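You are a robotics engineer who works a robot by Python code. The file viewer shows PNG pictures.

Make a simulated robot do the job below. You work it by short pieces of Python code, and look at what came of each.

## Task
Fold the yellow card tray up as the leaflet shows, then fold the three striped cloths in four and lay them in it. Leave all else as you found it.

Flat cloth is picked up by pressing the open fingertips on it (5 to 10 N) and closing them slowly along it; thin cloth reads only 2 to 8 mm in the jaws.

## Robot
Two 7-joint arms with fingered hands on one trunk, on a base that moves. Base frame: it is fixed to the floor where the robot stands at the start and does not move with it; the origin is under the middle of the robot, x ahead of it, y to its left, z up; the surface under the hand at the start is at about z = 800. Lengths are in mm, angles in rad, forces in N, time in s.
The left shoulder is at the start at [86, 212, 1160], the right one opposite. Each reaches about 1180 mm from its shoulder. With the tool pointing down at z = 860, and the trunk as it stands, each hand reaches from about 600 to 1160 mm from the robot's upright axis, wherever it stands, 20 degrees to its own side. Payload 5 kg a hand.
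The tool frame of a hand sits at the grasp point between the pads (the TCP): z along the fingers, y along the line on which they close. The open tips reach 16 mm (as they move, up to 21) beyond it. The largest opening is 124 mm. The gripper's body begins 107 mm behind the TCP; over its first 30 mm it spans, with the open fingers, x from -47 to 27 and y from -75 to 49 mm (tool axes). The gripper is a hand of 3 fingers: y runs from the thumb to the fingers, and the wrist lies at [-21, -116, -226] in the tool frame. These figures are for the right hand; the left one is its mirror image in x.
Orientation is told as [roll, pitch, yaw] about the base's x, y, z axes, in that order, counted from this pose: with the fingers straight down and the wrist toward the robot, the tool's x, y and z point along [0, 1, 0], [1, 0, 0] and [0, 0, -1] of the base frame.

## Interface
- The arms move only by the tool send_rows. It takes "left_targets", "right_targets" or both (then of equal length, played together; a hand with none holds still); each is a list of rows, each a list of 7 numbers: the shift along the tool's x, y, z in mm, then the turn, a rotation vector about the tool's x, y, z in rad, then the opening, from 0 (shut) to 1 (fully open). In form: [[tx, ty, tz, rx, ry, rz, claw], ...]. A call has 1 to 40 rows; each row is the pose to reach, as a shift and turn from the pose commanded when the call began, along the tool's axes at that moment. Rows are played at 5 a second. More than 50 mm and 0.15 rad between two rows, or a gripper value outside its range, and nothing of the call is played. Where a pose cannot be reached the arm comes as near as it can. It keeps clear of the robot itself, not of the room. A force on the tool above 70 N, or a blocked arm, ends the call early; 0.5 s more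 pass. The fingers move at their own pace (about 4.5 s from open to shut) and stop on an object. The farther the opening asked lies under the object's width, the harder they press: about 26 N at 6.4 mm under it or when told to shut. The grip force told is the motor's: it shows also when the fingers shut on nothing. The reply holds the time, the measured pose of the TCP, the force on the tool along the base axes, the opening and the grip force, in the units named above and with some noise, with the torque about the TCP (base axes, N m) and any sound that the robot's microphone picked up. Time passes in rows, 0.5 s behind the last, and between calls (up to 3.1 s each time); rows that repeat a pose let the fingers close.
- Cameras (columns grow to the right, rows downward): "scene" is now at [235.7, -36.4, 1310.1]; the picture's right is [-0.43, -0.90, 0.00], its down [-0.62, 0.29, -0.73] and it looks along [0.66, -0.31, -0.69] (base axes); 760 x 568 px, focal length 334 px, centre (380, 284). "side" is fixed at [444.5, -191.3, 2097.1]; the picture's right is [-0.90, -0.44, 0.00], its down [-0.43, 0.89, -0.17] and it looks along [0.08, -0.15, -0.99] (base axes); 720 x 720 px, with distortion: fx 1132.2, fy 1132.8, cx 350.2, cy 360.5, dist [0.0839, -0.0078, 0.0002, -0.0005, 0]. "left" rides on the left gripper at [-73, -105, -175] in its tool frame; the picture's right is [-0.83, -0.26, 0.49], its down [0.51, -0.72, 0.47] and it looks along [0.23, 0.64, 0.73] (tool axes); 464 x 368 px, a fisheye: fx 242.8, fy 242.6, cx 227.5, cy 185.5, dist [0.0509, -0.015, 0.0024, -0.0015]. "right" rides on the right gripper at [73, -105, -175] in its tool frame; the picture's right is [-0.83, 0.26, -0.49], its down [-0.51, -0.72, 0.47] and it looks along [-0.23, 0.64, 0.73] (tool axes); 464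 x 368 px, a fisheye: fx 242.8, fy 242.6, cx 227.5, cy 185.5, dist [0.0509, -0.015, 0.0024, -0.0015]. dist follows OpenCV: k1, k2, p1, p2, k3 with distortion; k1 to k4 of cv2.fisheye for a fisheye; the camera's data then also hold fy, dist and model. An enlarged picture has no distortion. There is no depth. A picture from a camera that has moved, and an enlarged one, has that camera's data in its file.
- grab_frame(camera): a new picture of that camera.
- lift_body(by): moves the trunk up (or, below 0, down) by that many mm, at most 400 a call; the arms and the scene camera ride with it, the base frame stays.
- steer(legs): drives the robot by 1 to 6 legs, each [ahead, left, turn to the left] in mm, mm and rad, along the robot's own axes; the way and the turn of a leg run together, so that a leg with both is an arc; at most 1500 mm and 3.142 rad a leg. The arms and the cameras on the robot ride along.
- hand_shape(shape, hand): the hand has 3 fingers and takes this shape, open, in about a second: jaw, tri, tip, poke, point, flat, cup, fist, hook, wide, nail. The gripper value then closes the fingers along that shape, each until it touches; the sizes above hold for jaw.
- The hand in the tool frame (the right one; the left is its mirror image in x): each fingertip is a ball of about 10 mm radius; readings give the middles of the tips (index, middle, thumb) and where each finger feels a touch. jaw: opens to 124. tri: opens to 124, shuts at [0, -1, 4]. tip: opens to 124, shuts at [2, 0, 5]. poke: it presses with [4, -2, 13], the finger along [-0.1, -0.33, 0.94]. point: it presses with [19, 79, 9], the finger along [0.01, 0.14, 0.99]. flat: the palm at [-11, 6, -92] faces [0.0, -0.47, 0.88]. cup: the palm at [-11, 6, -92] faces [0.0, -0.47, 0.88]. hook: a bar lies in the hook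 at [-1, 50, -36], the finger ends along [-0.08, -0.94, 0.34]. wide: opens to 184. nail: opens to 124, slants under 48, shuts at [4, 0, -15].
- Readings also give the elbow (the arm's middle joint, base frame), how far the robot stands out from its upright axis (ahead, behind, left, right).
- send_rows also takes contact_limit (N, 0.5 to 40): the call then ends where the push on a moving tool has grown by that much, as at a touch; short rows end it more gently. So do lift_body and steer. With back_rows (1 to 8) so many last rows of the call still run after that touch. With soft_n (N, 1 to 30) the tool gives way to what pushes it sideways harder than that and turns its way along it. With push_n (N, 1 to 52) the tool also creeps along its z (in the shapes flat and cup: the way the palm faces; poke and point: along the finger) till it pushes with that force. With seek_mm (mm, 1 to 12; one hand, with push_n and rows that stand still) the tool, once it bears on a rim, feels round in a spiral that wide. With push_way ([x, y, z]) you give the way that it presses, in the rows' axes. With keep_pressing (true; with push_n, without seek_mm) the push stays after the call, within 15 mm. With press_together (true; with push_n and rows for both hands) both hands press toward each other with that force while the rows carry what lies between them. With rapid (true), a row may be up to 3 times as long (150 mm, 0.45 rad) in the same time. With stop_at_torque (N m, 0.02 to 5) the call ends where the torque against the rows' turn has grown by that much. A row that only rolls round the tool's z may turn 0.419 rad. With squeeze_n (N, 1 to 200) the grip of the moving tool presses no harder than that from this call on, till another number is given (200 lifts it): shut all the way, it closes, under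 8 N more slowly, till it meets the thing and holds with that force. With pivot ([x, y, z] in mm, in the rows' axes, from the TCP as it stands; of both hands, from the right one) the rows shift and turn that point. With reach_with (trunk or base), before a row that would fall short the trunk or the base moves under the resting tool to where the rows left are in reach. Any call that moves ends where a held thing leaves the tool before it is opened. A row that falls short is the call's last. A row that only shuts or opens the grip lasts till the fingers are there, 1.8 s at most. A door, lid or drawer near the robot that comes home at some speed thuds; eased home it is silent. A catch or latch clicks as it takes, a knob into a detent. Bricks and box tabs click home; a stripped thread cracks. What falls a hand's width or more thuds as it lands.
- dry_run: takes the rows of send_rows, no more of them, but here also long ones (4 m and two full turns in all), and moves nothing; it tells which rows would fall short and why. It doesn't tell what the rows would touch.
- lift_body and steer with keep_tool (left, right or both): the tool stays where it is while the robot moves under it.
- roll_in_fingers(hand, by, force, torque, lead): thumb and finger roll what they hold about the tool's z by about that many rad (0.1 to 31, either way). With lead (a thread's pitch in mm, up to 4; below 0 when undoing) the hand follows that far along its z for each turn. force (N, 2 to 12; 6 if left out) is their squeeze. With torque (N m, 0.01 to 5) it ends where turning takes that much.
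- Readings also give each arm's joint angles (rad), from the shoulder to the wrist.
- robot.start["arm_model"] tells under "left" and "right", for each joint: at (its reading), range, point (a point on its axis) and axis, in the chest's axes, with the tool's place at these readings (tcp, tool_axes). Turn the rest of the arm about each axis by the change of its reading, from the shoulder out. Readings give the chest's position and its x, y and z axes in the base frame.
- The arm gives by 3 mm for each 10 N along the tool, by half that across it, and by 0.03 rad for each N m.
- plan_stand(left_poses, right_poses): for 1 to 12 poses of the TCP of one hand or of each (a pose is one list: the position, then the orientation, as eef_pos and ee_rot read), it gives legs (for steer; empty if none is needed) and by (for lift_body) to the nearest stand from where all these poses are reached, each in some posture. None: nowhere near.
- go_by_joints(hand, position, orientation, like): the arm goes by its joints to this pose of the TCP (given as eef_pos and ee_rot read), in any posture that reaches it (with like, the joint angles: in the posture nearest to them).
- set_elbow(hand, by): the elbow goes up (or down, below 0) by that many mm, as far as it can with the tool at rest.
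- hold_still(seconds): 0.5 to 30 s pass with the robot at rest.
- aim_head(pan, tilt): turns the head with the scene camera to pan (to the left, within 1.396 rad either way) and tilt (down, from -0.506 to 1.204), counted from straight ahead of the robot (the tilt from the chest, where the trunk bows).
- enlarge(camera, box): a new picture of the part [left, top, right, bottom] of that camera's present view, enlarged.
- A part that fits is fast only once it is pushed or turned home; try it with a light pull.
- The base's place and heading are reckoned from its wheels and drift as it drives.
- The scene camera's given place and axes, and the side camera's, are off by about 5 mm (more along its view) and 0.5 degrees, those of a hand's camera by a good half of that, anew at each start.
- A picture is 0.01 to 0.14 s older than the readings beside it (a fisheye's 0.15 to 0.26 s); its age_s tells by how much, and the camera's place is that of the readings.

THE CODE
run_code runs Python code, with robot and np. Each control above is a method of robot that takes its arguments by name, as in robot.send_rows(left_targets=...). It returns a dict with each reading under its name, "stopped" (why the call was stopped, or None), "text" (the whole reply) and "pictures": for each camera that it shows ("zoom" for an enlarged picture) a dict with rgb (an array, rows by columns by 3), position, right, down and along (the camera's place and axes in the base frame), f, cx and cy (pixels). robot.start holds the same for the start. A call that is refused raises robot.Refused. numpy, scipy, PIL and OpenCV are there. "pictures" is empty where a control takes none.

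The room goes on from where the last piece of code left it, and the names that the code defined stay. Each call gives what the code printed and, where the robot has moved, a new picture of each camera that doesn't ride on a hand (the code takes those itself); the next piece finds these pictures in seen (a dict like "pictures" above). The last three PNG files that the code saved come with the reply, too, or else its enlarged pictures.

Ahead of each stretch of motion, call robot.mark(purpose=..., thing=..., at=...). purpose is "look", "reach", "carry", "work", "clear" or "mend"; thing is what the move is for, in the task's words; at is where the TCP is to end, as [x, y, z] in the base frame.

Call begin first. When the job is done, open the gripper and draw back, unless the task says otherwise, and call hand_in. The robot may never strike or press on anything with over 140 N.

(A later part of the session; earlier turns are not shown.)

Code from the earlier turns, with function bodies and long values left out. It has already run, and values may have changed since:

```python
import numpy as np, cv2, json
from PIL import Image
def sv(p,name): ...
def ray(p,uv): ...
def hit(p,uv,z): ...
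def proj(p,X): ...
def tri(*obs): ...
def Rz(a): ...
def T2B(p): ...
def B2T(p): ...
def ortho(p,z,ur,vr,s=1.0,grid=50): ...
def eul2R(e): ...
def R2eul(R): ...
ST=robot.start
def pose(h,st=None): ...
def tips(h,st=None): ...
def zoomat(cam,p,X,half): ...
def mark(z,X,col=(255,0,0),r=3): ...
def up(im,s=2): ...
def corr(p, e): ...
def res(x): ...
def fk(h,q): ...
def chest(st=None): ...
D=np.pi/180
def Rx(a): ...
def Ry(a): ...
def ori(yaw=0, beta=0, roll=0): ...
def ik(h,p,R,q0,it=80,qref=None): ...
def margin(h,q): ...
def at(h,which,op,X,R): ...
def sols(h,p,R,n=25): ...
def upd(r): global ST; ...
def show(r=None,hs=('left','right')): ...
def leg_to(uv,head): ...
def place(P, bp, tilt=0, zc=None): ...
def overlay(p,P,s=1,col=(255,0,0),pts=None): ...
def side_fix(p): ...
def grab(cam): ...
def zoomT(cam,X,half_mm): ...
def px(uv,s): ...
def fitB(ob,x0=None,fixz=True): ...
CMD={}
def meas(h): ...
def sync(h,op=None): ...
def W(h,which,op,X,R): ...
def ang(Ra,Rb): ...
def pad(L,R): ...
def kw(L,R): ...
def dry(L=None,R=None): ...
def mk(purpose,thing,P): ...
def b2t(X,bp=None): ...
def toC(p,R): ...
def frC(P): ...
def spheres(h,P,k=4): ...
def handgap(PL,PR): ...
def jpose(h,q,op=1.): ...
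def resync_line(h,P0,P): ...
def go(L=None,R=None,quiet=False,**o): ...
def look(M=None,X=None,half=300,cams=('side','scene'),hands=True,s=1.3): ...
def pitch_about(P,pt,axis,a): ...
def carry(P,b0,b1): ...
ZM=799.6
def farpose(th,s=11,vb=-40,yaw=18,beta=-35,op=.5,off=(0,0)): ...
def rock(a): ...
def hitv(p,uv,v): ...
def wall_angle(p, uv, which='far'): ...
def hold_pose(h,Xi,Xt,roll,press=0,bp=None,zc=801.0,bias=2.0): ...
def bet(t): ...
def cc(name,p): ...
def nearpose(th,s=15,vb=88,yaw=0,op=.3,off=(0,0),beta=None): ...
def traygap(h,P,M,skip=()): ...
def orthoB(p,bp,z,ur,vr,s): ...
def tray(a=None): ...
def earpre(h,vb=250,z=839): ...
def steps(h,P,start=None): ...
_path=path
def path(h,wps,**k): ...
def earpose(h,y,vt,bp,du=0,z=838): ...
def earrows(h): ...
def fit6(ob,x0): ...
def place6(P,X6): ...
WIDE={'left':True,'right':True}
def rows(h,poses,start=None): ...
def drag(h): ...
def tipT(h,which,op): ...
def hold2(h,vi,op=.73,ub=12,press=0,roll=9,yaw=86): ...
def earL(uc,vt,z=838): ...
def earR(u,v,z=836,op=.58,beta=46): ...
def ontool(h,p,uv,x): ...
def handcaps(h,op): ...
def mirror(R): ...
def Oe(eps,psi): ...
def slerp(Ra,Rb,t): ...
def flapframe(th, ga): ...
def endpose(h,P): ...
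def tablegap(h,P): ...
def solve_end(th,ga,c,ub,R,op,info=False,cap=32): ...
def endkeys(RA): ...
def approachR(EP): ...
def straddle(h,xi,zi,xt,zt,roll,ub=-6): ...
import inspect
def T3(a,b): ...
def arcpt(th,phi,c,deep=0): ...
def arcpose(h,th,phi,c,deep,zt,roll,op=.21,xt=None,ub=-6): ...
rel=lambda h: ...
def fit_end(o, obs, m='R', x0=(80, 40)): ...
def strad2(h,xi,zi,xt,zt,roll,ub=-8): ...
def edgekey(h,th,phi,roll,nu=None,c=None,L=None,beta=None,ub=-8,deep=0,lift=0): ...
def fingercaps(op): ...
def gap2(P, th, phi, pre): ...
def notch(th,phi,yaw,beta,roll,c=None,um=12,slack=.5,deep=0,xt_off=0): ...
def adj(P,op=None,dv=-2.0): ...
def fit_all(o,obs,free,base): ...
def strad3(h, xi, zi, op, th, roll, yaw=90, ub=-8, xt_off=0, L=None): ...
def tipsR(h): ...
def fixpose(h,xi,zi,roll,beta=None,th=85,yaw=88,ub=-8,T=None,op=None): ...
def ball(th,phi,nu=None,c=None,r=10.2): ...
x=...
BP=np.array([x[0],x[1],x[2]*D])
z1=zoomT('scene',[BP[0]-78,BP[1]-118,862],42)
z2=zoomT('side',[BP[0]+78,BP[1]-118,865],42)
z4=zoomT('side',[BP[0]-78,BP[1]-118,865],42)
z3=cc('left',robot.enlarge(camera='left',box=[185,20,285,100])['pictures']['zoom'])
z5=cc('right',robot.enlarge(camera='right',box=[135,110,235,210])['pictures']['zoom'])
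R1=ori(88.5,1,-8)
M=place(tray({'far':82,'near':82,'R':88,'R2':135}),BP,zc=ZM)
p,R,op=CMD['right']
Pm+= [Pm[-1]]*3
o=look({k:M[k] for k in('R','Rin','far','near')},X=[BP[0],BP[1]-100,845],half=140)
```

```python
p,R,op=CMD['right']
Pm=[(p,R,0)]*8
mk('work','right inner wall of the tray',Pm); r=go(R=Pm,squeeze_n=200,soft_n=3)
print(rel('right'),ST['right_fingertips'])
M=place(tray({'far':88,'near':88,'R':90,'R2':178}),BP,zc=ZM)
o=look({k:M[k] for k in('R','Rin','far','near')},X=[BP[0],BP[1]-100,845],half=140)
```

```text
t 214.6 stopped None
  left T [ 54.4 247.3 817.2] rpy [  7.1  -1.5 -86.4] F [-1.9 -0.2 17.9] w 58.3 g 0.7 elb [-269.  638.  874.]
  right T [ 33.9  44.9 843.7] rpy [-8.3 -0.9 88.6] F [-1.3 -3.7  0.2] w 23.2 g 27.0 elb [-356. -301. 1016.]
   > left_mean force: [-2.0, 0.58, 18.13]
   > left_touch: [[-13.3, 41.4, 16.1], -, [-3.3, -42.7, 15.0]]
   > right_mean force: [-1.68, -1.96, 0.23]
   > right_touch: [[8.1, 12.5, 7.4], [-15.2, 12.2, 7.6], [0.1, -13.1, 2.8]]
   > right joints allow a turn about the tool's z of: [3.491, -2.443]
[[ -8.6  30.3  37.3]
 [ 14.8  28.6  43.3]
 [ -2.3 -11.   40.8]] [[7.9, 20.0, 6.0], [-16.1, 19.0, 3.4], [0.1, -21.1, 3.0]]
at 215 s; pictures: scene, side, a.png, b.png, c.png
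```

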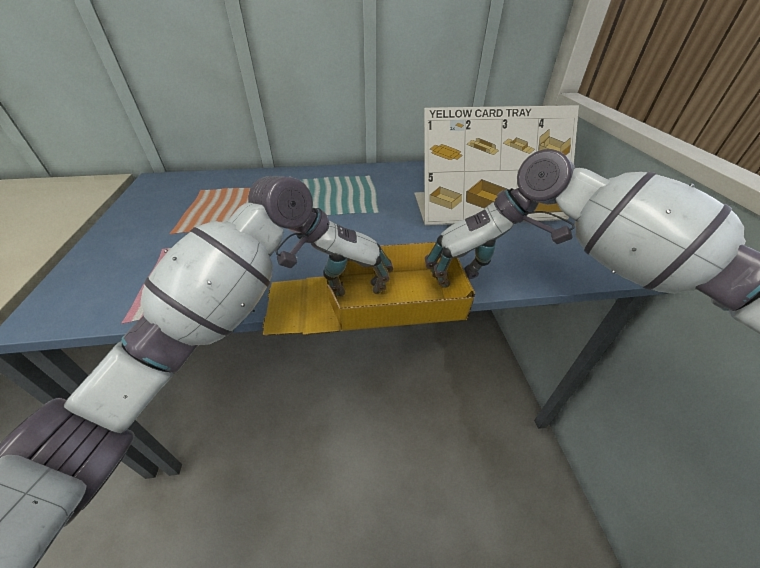

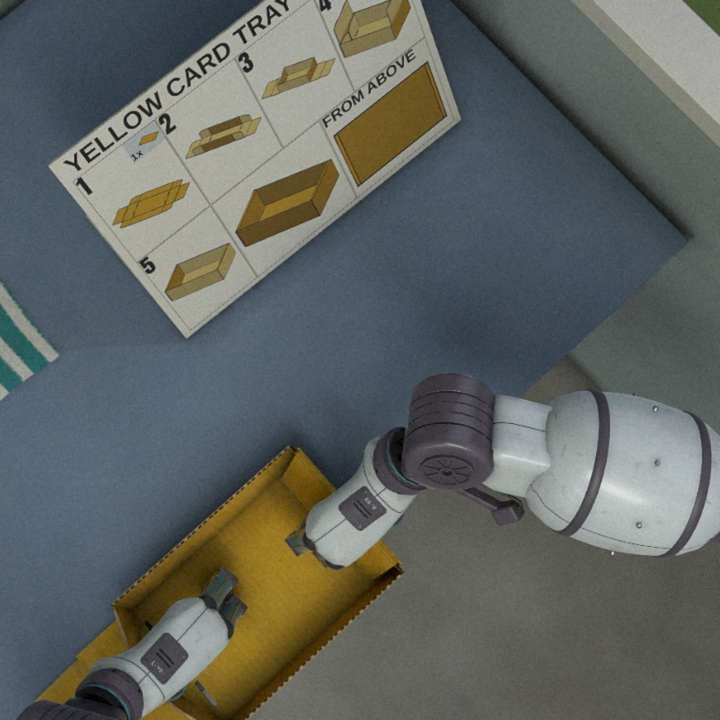

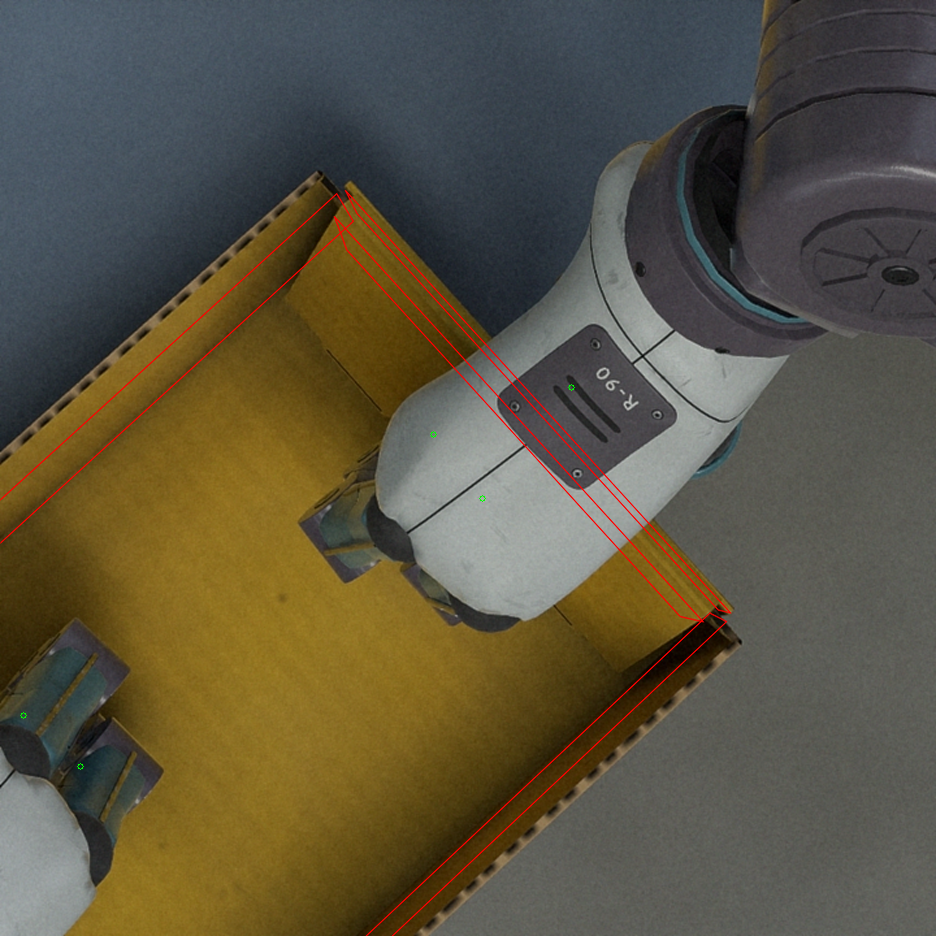

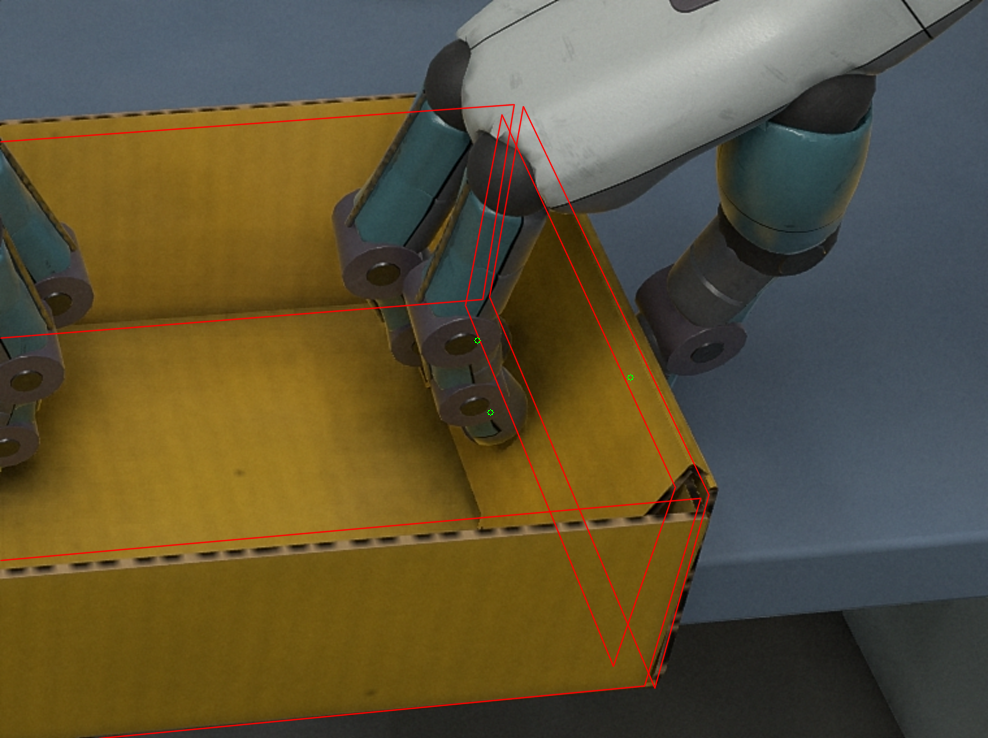

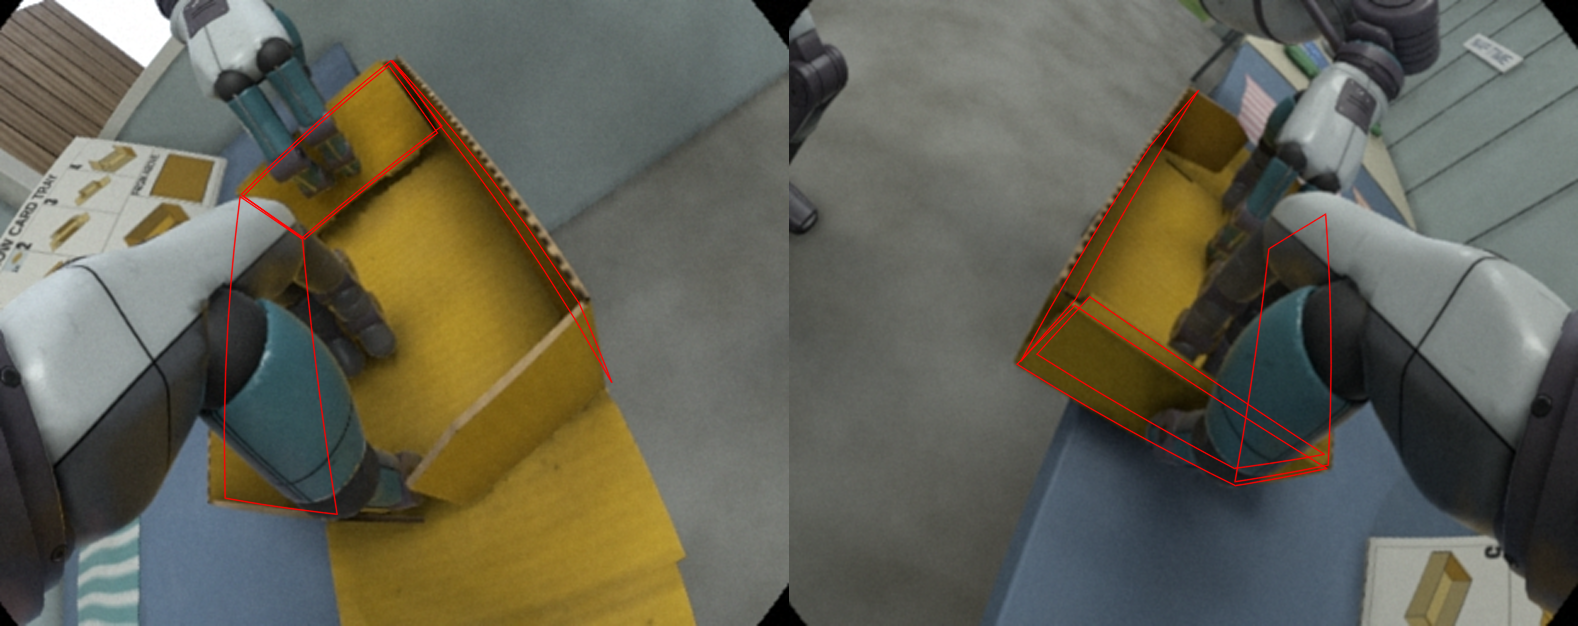

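```python
sync('right',0)
p,R,op=CMD['left']; OW=184/124
RS=ori(BP[2]/D,0,0)
Wp=[(np.array([53,238,850.]),ori(-84,0,6),op),(np.array([48,225,892.]),ori(-66,0,5),.68),(np.array([40,205,902.]),ori(-28,0,2),1.1),(np.array([35,195,885.]),RS,OW)]
Pm=path('left',Wp,v=22,w=.11,do=.07); print(len(Pm))
M=place(tray({'far':82.5,'near':82.5,'R':89,'R2':156,'farR':90,'nearR':90,'farL':72,'nearL':72}),BP,zc=ZM)
print([ (handgap(P,CMD['right'])[0]) for P in Pm]); print([traygap('left',(P[0],P[1],min(P[2],1)),M,skip=('floor',))[0] for P in Pm])
r=dry(L=Pm)
if 'every row is in reach' in r['text']:
    mk('reach','long walls of the tray',Pm); r=go(L=Pm+[Pm[-1]]*2)
    print(ST['left_fingertips']); print((B2T(tips('left'))-[BP[0],BP[1],ZM]).round(1))
    o=look({k:M[k] for k in('R','far','near')},X=[BP[0],BP[1]-10,860],half=200)
```

```text
19
[np.float64(63.1), np.float64(56.8), np.float64(53.4), np.float64(55.8), np.float64(56.7), np.float64(54.5), np.float64(51.0), np.float64(49.2), np.float64(49.6), np.float64(51.9), np.float64(55.8), np.float64(60.2), np.float64(64.4), np.float64(68.3), np.float64(72.1), np.float64(75.7), np.float64(78.3), np.float64(80.3), np.float64(81.2)]
[0.3, 6.0, 13.5, 24.5, 32.2, 33.3, 31.7, 28.5, 25.4, 22.6, 20.4, 19.8, 19.2, 17.8, 15.9, 13.7, 11.7, 10.1, 8.8]
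dry: every row is in reach
left fingertips at the last pose, as now bent (base frame): [[551.0, -127.0, 880.0], [559.0, -105.0, 880.0], [482.0, -89.0, 882.0]]
t 218.8 stopped None
  left T [ 35.4 195.9 884.7] rpy [-0.1 -0.1  0.4] F [-0.3  0.2 -0.5] w 125.6 g 0.1 elb [-234.  572.  894.]
  right T [ 35.2  46.  843.2] rpy [-8.3 -1.  88.6] F [-0.4 -0.2  2. ] w 22.9 g 26.1 elb [-356. -301. 1016.]
   > left_mean force: [-0.19, 0.16, -0.61]
   > right_mean force: [-0.85, -0.14, 1.97]
   > right_touch: [[8.0, 12.6, 7.3], [-16.3, 12.4, 8.4], [0.2, -11.7, 1.9]]
   > left joints allow a turn about the tool's z of: [4.014, -0.349]
[[-9.1, 71.6, 3.8], [16.6, 70.8, 5.6], [0.0, -72.5, 2.2]]
[[ 71.   24.5  81.5]
 [ 70.   50.2  79.6]
 [-73.1  32.5  82.8]]
at 219 s; pictures: scene, side, a.png, b.png, c.png
```

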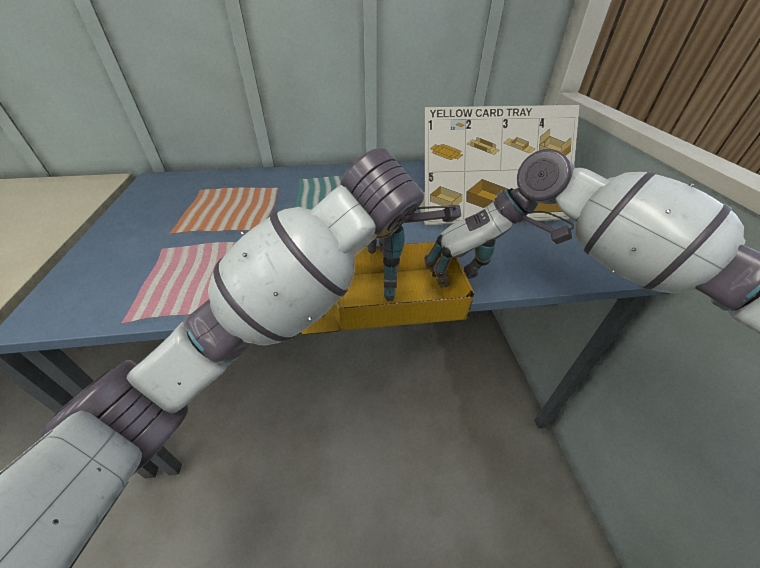

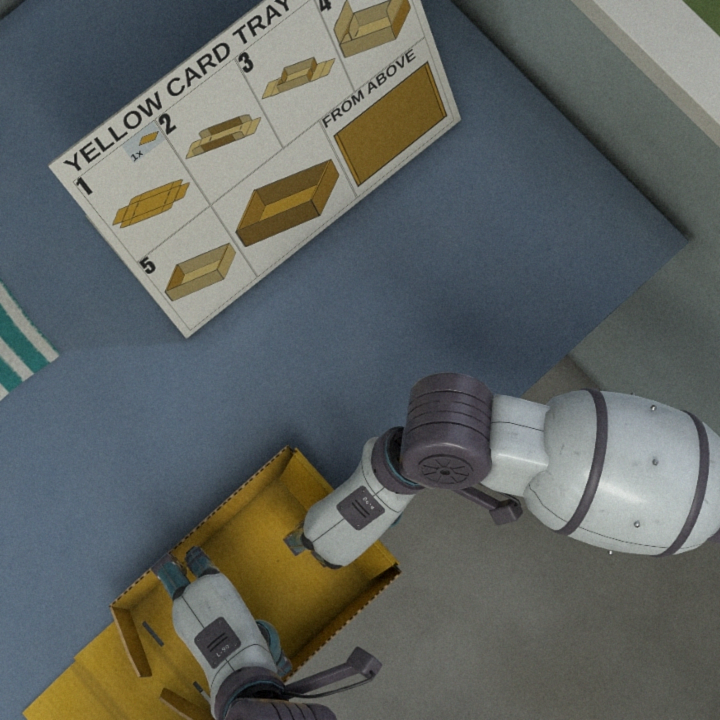

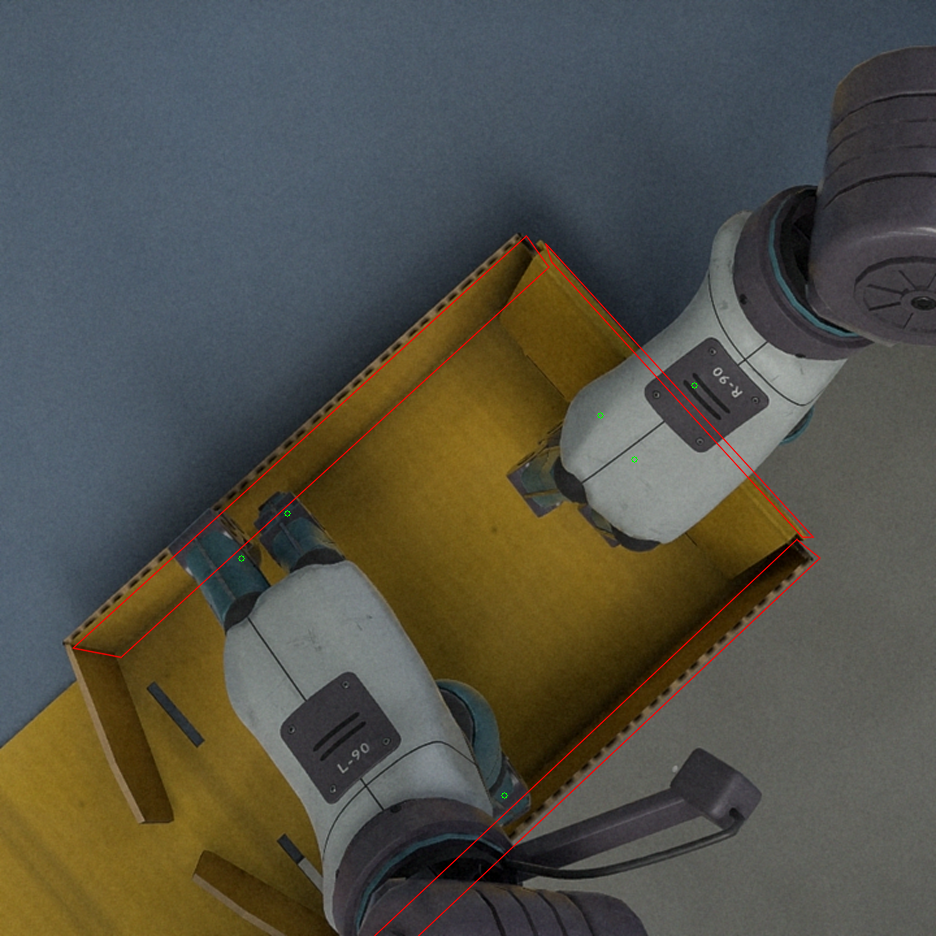

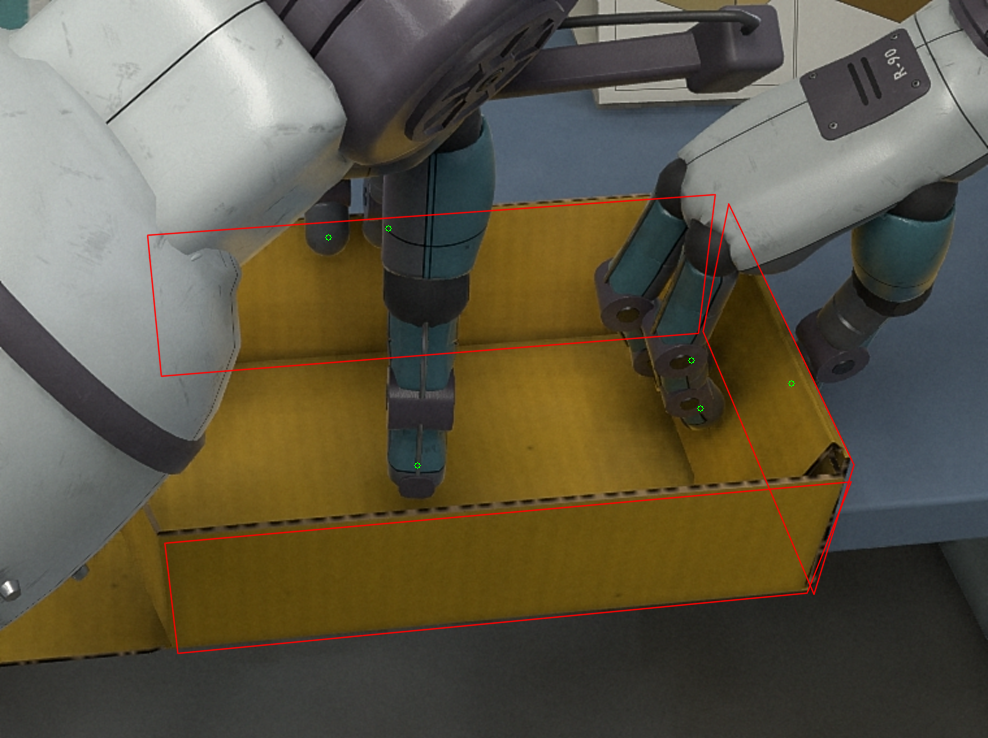

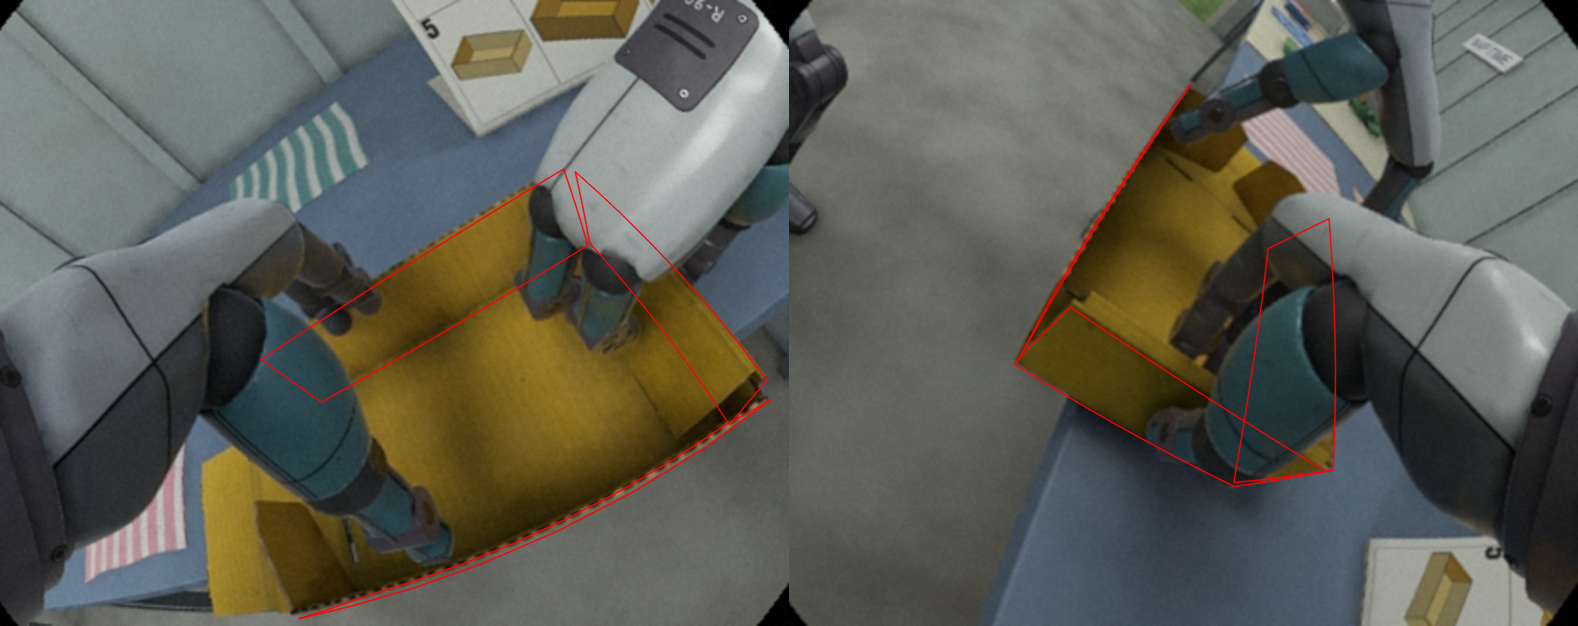

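```python
src=inspect.getsource(_path).replace('def path(','def _path(').replace('np.clip(y[6],0,1)','np.clip(y[6],0,1.484)'); exec(src)
print(ST['left_shape'],ST['right_shape'],WIDE,CMD['left'][2])
p,R,op=CMD['left']
Pm=path('left',[(p+[2,0,5],R,1.25),(p+[2,0,0],R,OW)],v=22,w=.11,do=.07,ease=(0,0)); print(len(Pm))
mk('reach','long walls of the tray',Pm); r=go(L=Pm+[Pm[-1]])
print(ST['left_fingertips']); print((B2T(tips('left'))-[BP[0],BP[1],ZM]).round(1))
o=look({k:M[k] for k in('R','far','near')},X=[BP[0],BP[1]-10,860],half=200)
```

```text
wide wide {'left': True, 'right': True} 1.0
7
t 221.7 stopped None
  left T [ 36.7 195.6 884.4] rpy [-0.1 -0.1  0.3] F [-0.5  0.1 -0.5] w 183.6 g 0.1 elb [-235.  571.  893.]
  right T [ 35.2  46.  843.2] rpy [-8.3 -1.  88.6] F [-0.6 -0.5  1.8] w 22.9 g 25.5 elb [-356. -301. 1016.]
   > right_touch: [[8.0, 13.0, 6.8], [-16.2, 12.8, 8.0], [-0.5, -12.4, 2.3]]
   > left joints allow a turn about the tool's z of: [4.014, -0.349]
[[-9.2, 101.1, -18.9], [16.7, 101.5, -18.2], [-0.1, -103.0, -19.2]]
[[ 101.7   24.1  103.9]
 [ 102.    50.   103.2]
 [-102.5   32.   103.8]]
at 222 s; pictures: scene, side, a.png, b.png, c.png
```

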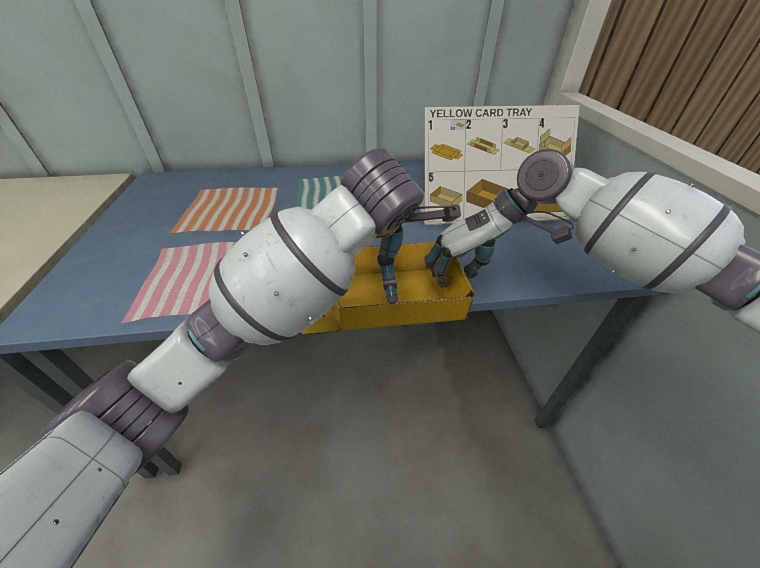

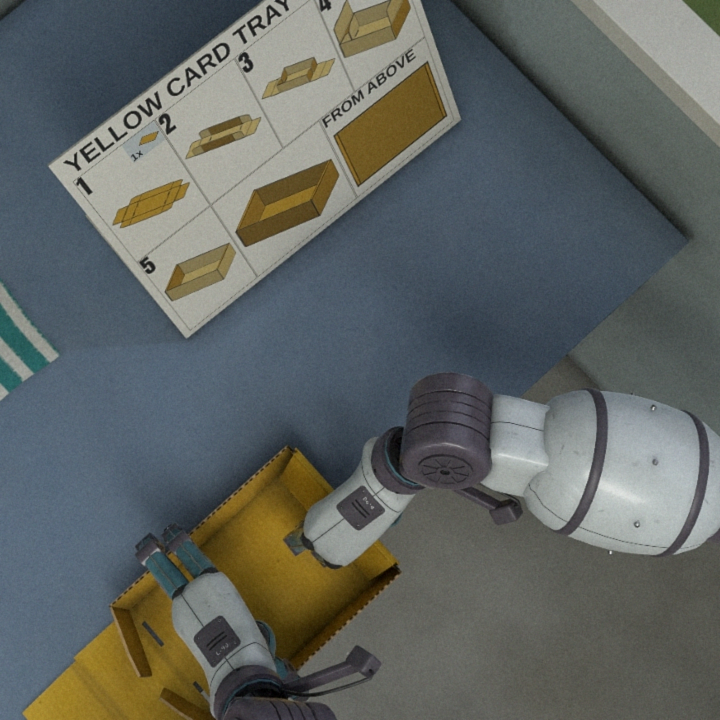

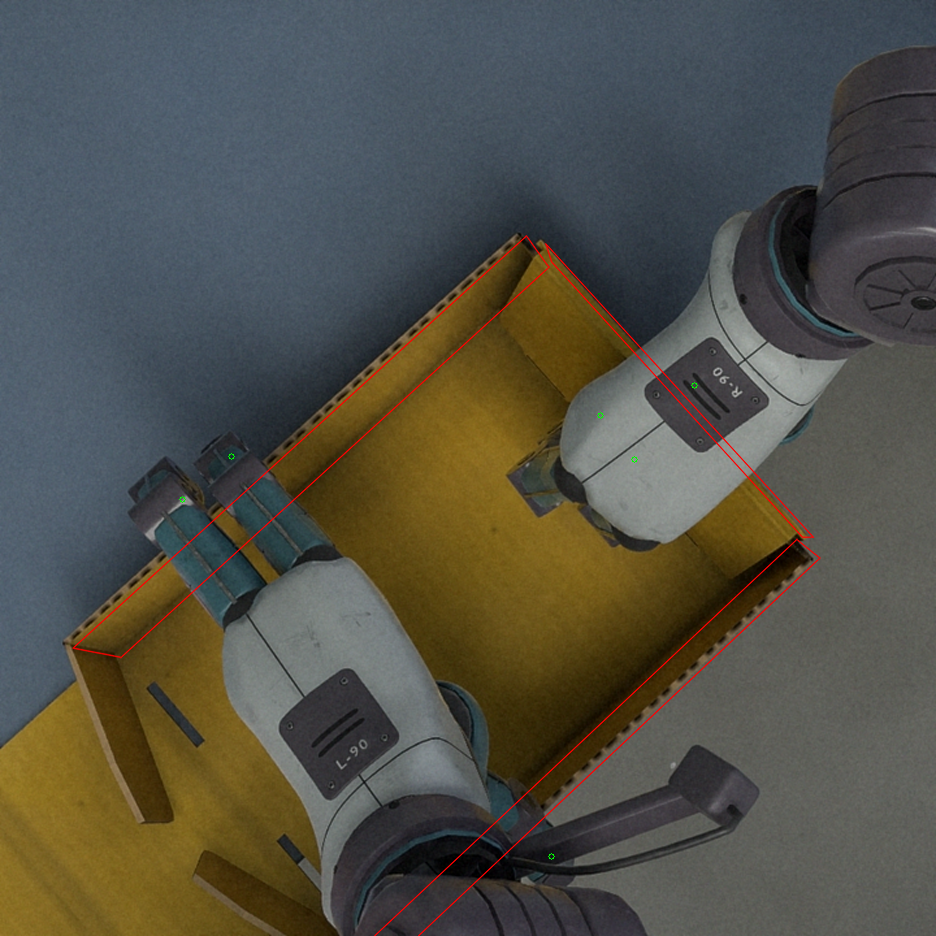

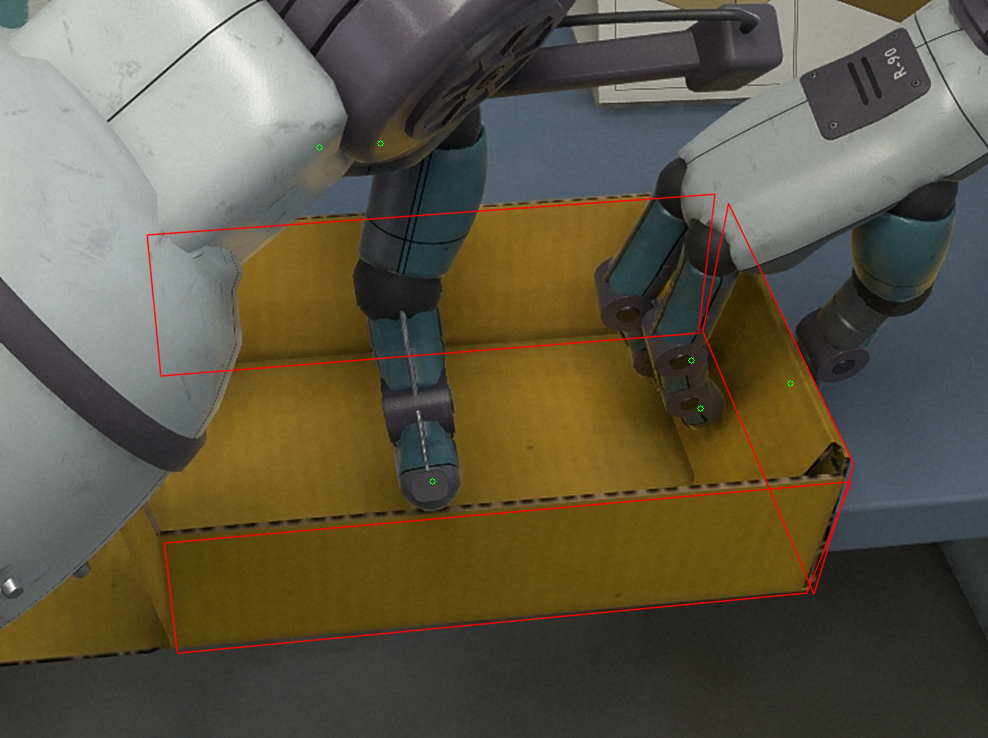

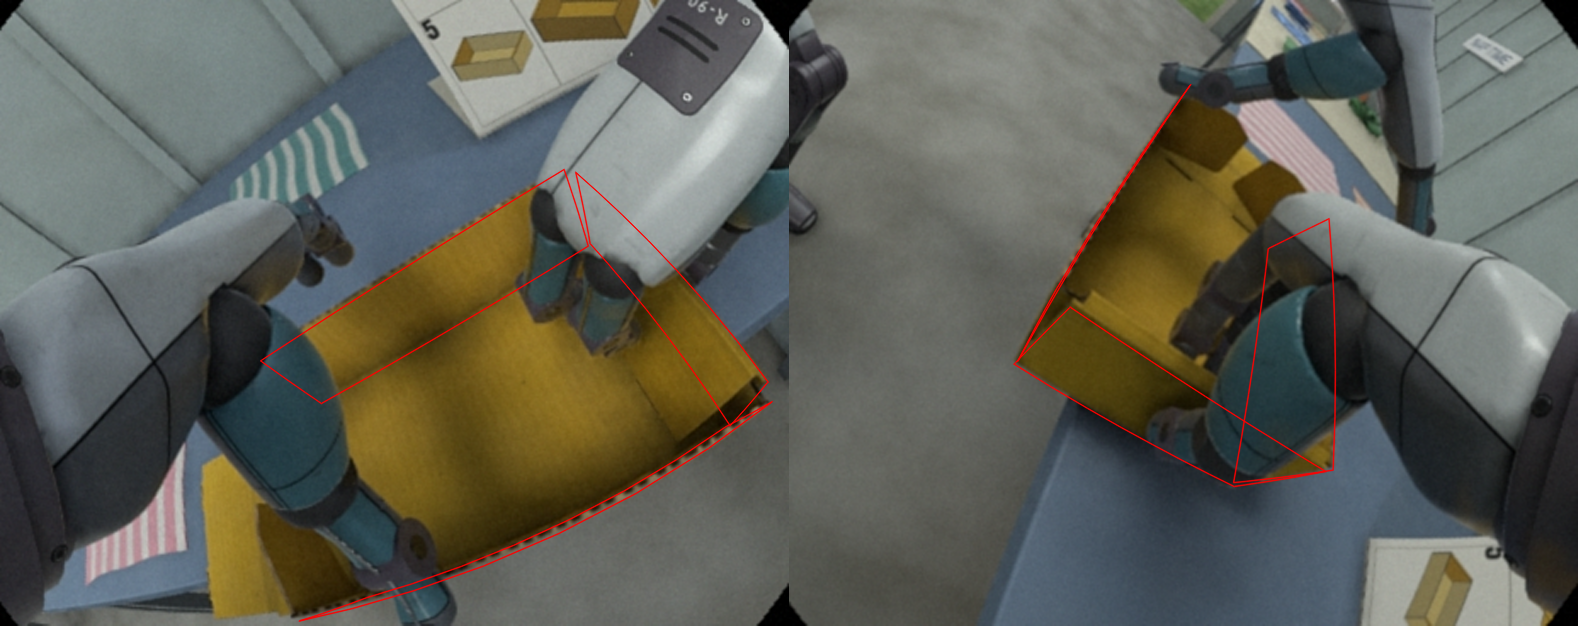

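```python
BP=BP+[2.2,1.0,0]
p,R,op=CMD['left']
P1=(np.array([p[0]+2.6,p[1],p[2]-30]),R,OW)
Pm=path('left',[P1],v=7); print(len(Pm))
mk('work','long walls of the tray',Pm); r=go(L=Pm,R=[CMD['right']]*len(Pm),squeeze_n=8)
print((B2T(tips('left'))-[BP[0],BP[1],ZM]).round(1))
if not r['stopped']:
    p=P1[0]; Pm=[(p+[0,0,z],R,w/124) for z,w in ((0,179),(1,174),(2,169),(3,164),(4,160),(4,158),(4,158),(4,158))]
    r=go(L=Pm,squeeze_n=22)
    print(ST['left_fingertips']); print((B2T(tips('left'))-[BP[0],BP[1],ZM]).round(1)); print(rel('right'))
M=place(tray({'far':90,'near':90,'R':90,'R2':170}),BP,zc=ZM)
o=look({k:M[k] for k in('R','far','near')},X=[BP[0],BP[1]-40,860],half=170)
```

```text
7
t 223.6 stopped None
  left T [ 39.3 195.8 855.9] rpy [-0.2  0.2  0.3] F [-0.4  0.1  2.3] w 183.9 g 0.1 elb [-244.  573.  880.]
  right T [ 35.1  46.6 843.9] rpy [-8.3 -1.  88.6] F [-0.5  0.6  3.2] w 23.8 g 7.5 elb [-355. -300. 1016.]
   > left_touch: [-, -, [0.1, -93.0, -16.2]]
   > right_touch: [[8.8, 14.2, 8.0], [-15.3, 12.9, 7.1], [1.2, -13.4, 2.7]]
   > left joints allow a turn about the tool's z of: [4.014, -0.349]
   > right joints allow a turn about the tool's z of: [1.92, -2.443]
[[ 102.1   23.8   76.3]
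 [ 102.5   49.3   74.1]
 [-103.1   31.7   76. ]]
t 225.6 stopped None
  left T [ 39.5 195.7 860.5] rpy [-0.1  0.3  0.2] F [-1.4  0.6  3.3] w 175.7 g 4.6 elb [-243.  573.  882.]
  right T [ 35.1  46.1 843.3] rpy [-8.3 -0.8 88.6] F [ 0.3 -1.7  2.1] w 24.1 g 7.9 elb [-356. -301. 1016.]
   > left_mean force: [-1.04, 1.07, 2.71]
   > left_touch: [[-8.4, 87.4, -14.2], -, [0.9, -88.8, -10.9]]
   > right_mean force: [-0.42, -1.53, 2.15]
   > right_touch: [[8.9, 12.3, 7.4], [-15.0, 10.8, 7.3], [0.3, -11.3, 2.6]]
   > left joints allow a turn about the tool's z of: [4.014, -0.349]
[[-8.1, 94.9, -13.5], [16.5, 96.9, -14.4], [1.5, -97.4, -15.6]]
[[ 96.3  24.1  73.9]
 [ 98.2  48.7  74.8]
 [-96.1  33.   77. ]]
[[-10.6  29.5  37.9]
 [ 13.4  29.4  43.2]
 [ -4.6 -11.   40.8]]
at 226 s; pictures: scene, side, a.png, b.png, c.png
```

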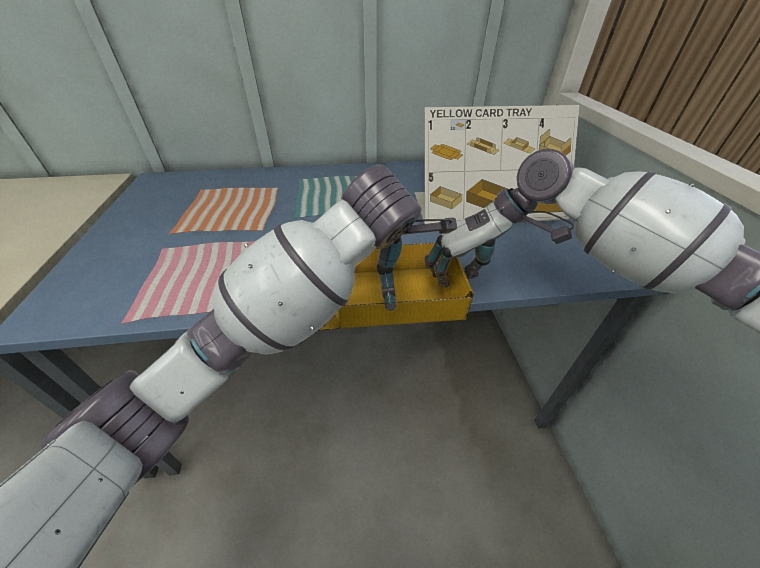

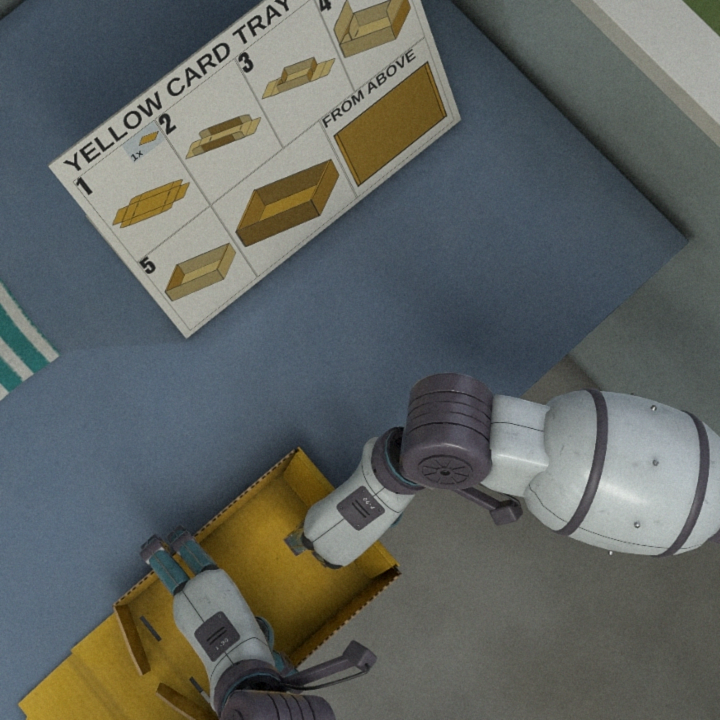

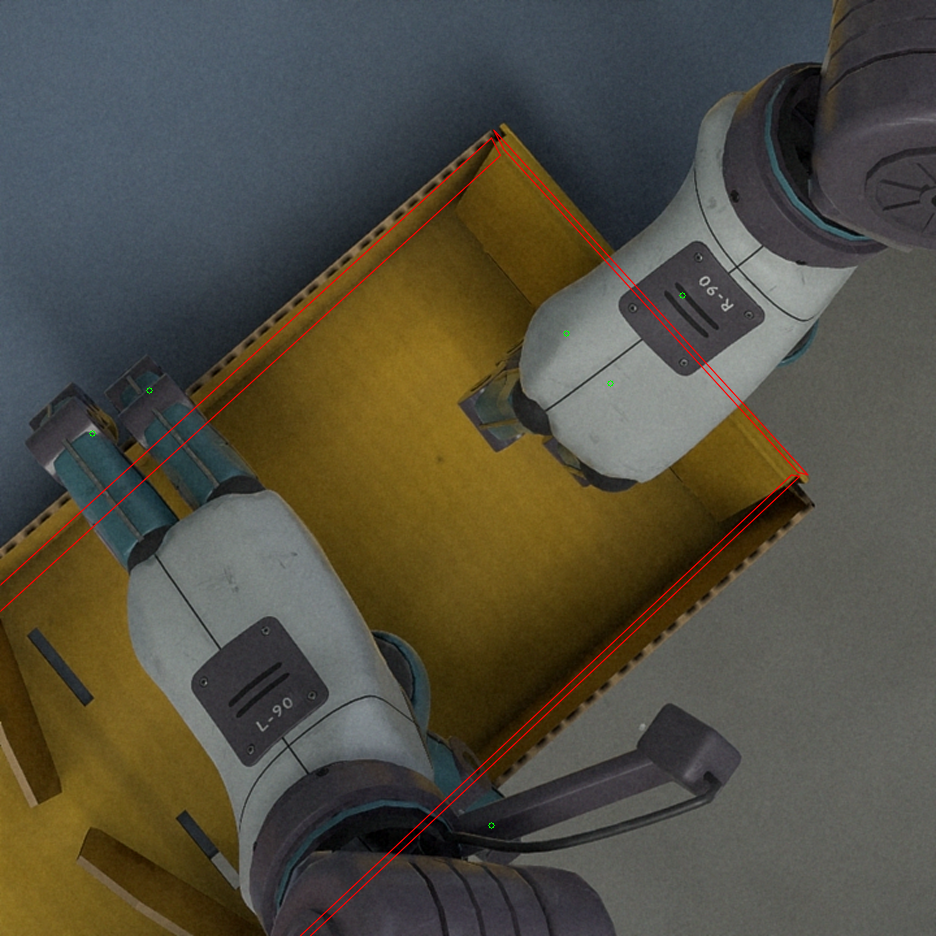

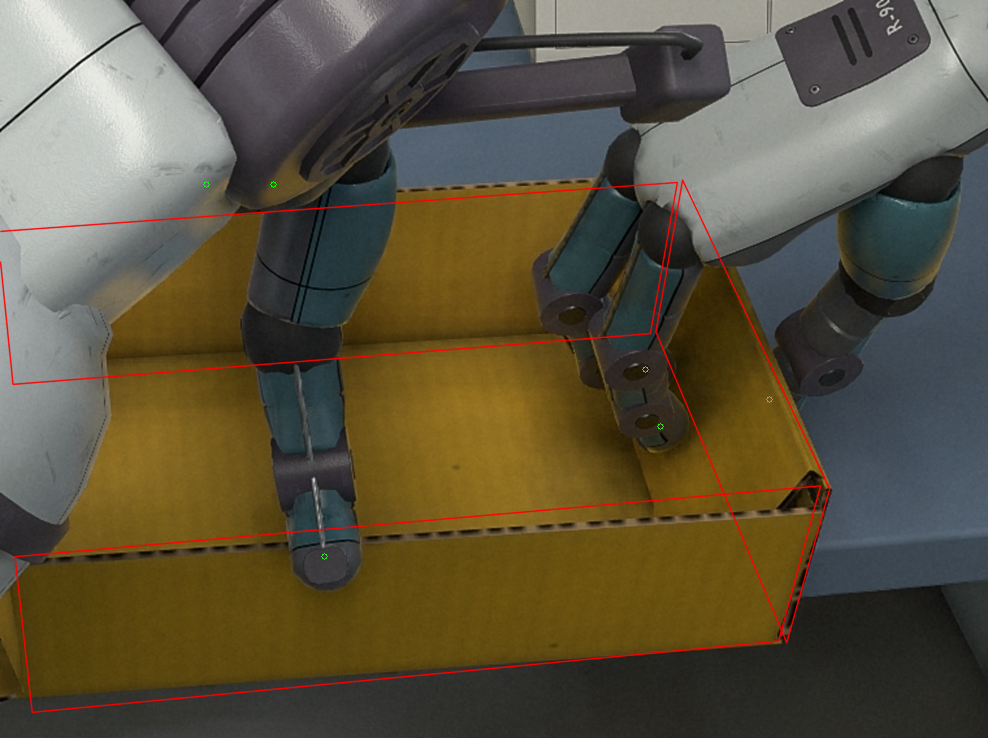

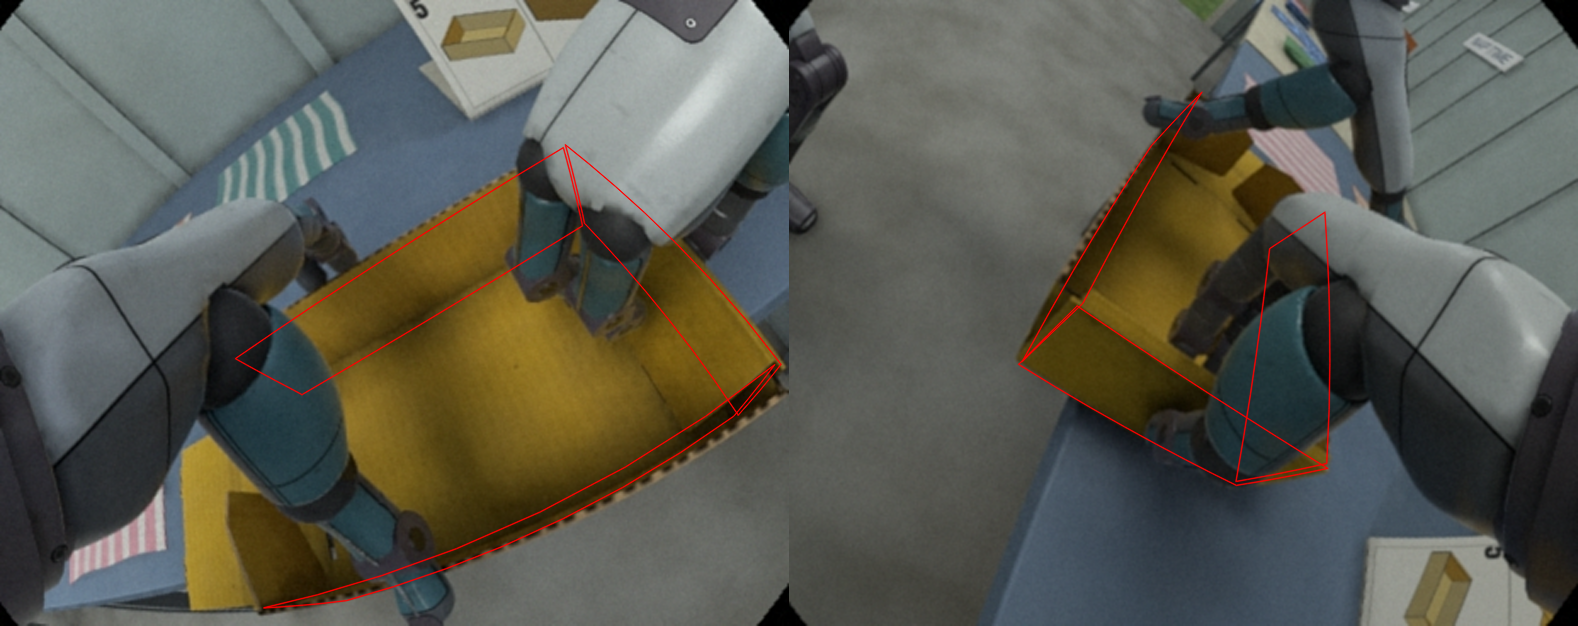

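```python
p,R,op=CMD['left']
Pm=[(p+[0.5,0,-1],R,150/124),(p+[1,0,-2],R,140/124)]+[(p+[1,0,-2],R,130/124)]*6
r=go(L=Pm,squeeze_n=22)
print(ST['left_fingertips']); print((B2T(tips('left'))-[BP[0],BP[1],ZM]).round(1)); print(rel('right'))
o=look({k:M[k] for k in('R','far','near')},X=[BP[0],BP[1]-40,860],half=170)
```

```text
t 227.3 stopped None
  left T [ 39.8 196.  859.3] rpy [-0.2  0.5  0.3] F [-2.9  0.6  5. ] w 176.3 g 4.7 elb [-243.  573.  882.]
  right T [ 34.9  46.1 843.5] rpy [-8.3 -0.9 88.6] F [ 0.5 -1.6  1.8] w 24.1 g 8.1 elb [-356. -301. 1016.]
   > left_mean force: [-2.31, 1.73, 5.03]
   > left_touch: [-, -, [-0.5, -90.6, -11.1]]
   > right_mean force: [-0.21, -1.83, 2.03]
   > right_touch: [[9.5, 11.7, 7.5], [-14.5, 11.4, 7.0], [1.0, -12.2, 2.6]]
   > left joints allow a turn about the tool's z of: [4.014, -0.349]
[[-8.1, 94.9, -13.5], [16.1, 95.7, -14.3], [1.5, -97.4, -15.6]]
[[ 96.6  24.4  72.4]
 [ 97.2  48.6  73.1]
 [-95.8  33.1  76.2]]
[[-10.7  29.6  38.1]
 [ 13.2  29.4  43.4]
 [ -3.7 -10.6  40.8]]
at 227 s; pictures: scene, side, a.png, b.png, c.png
```

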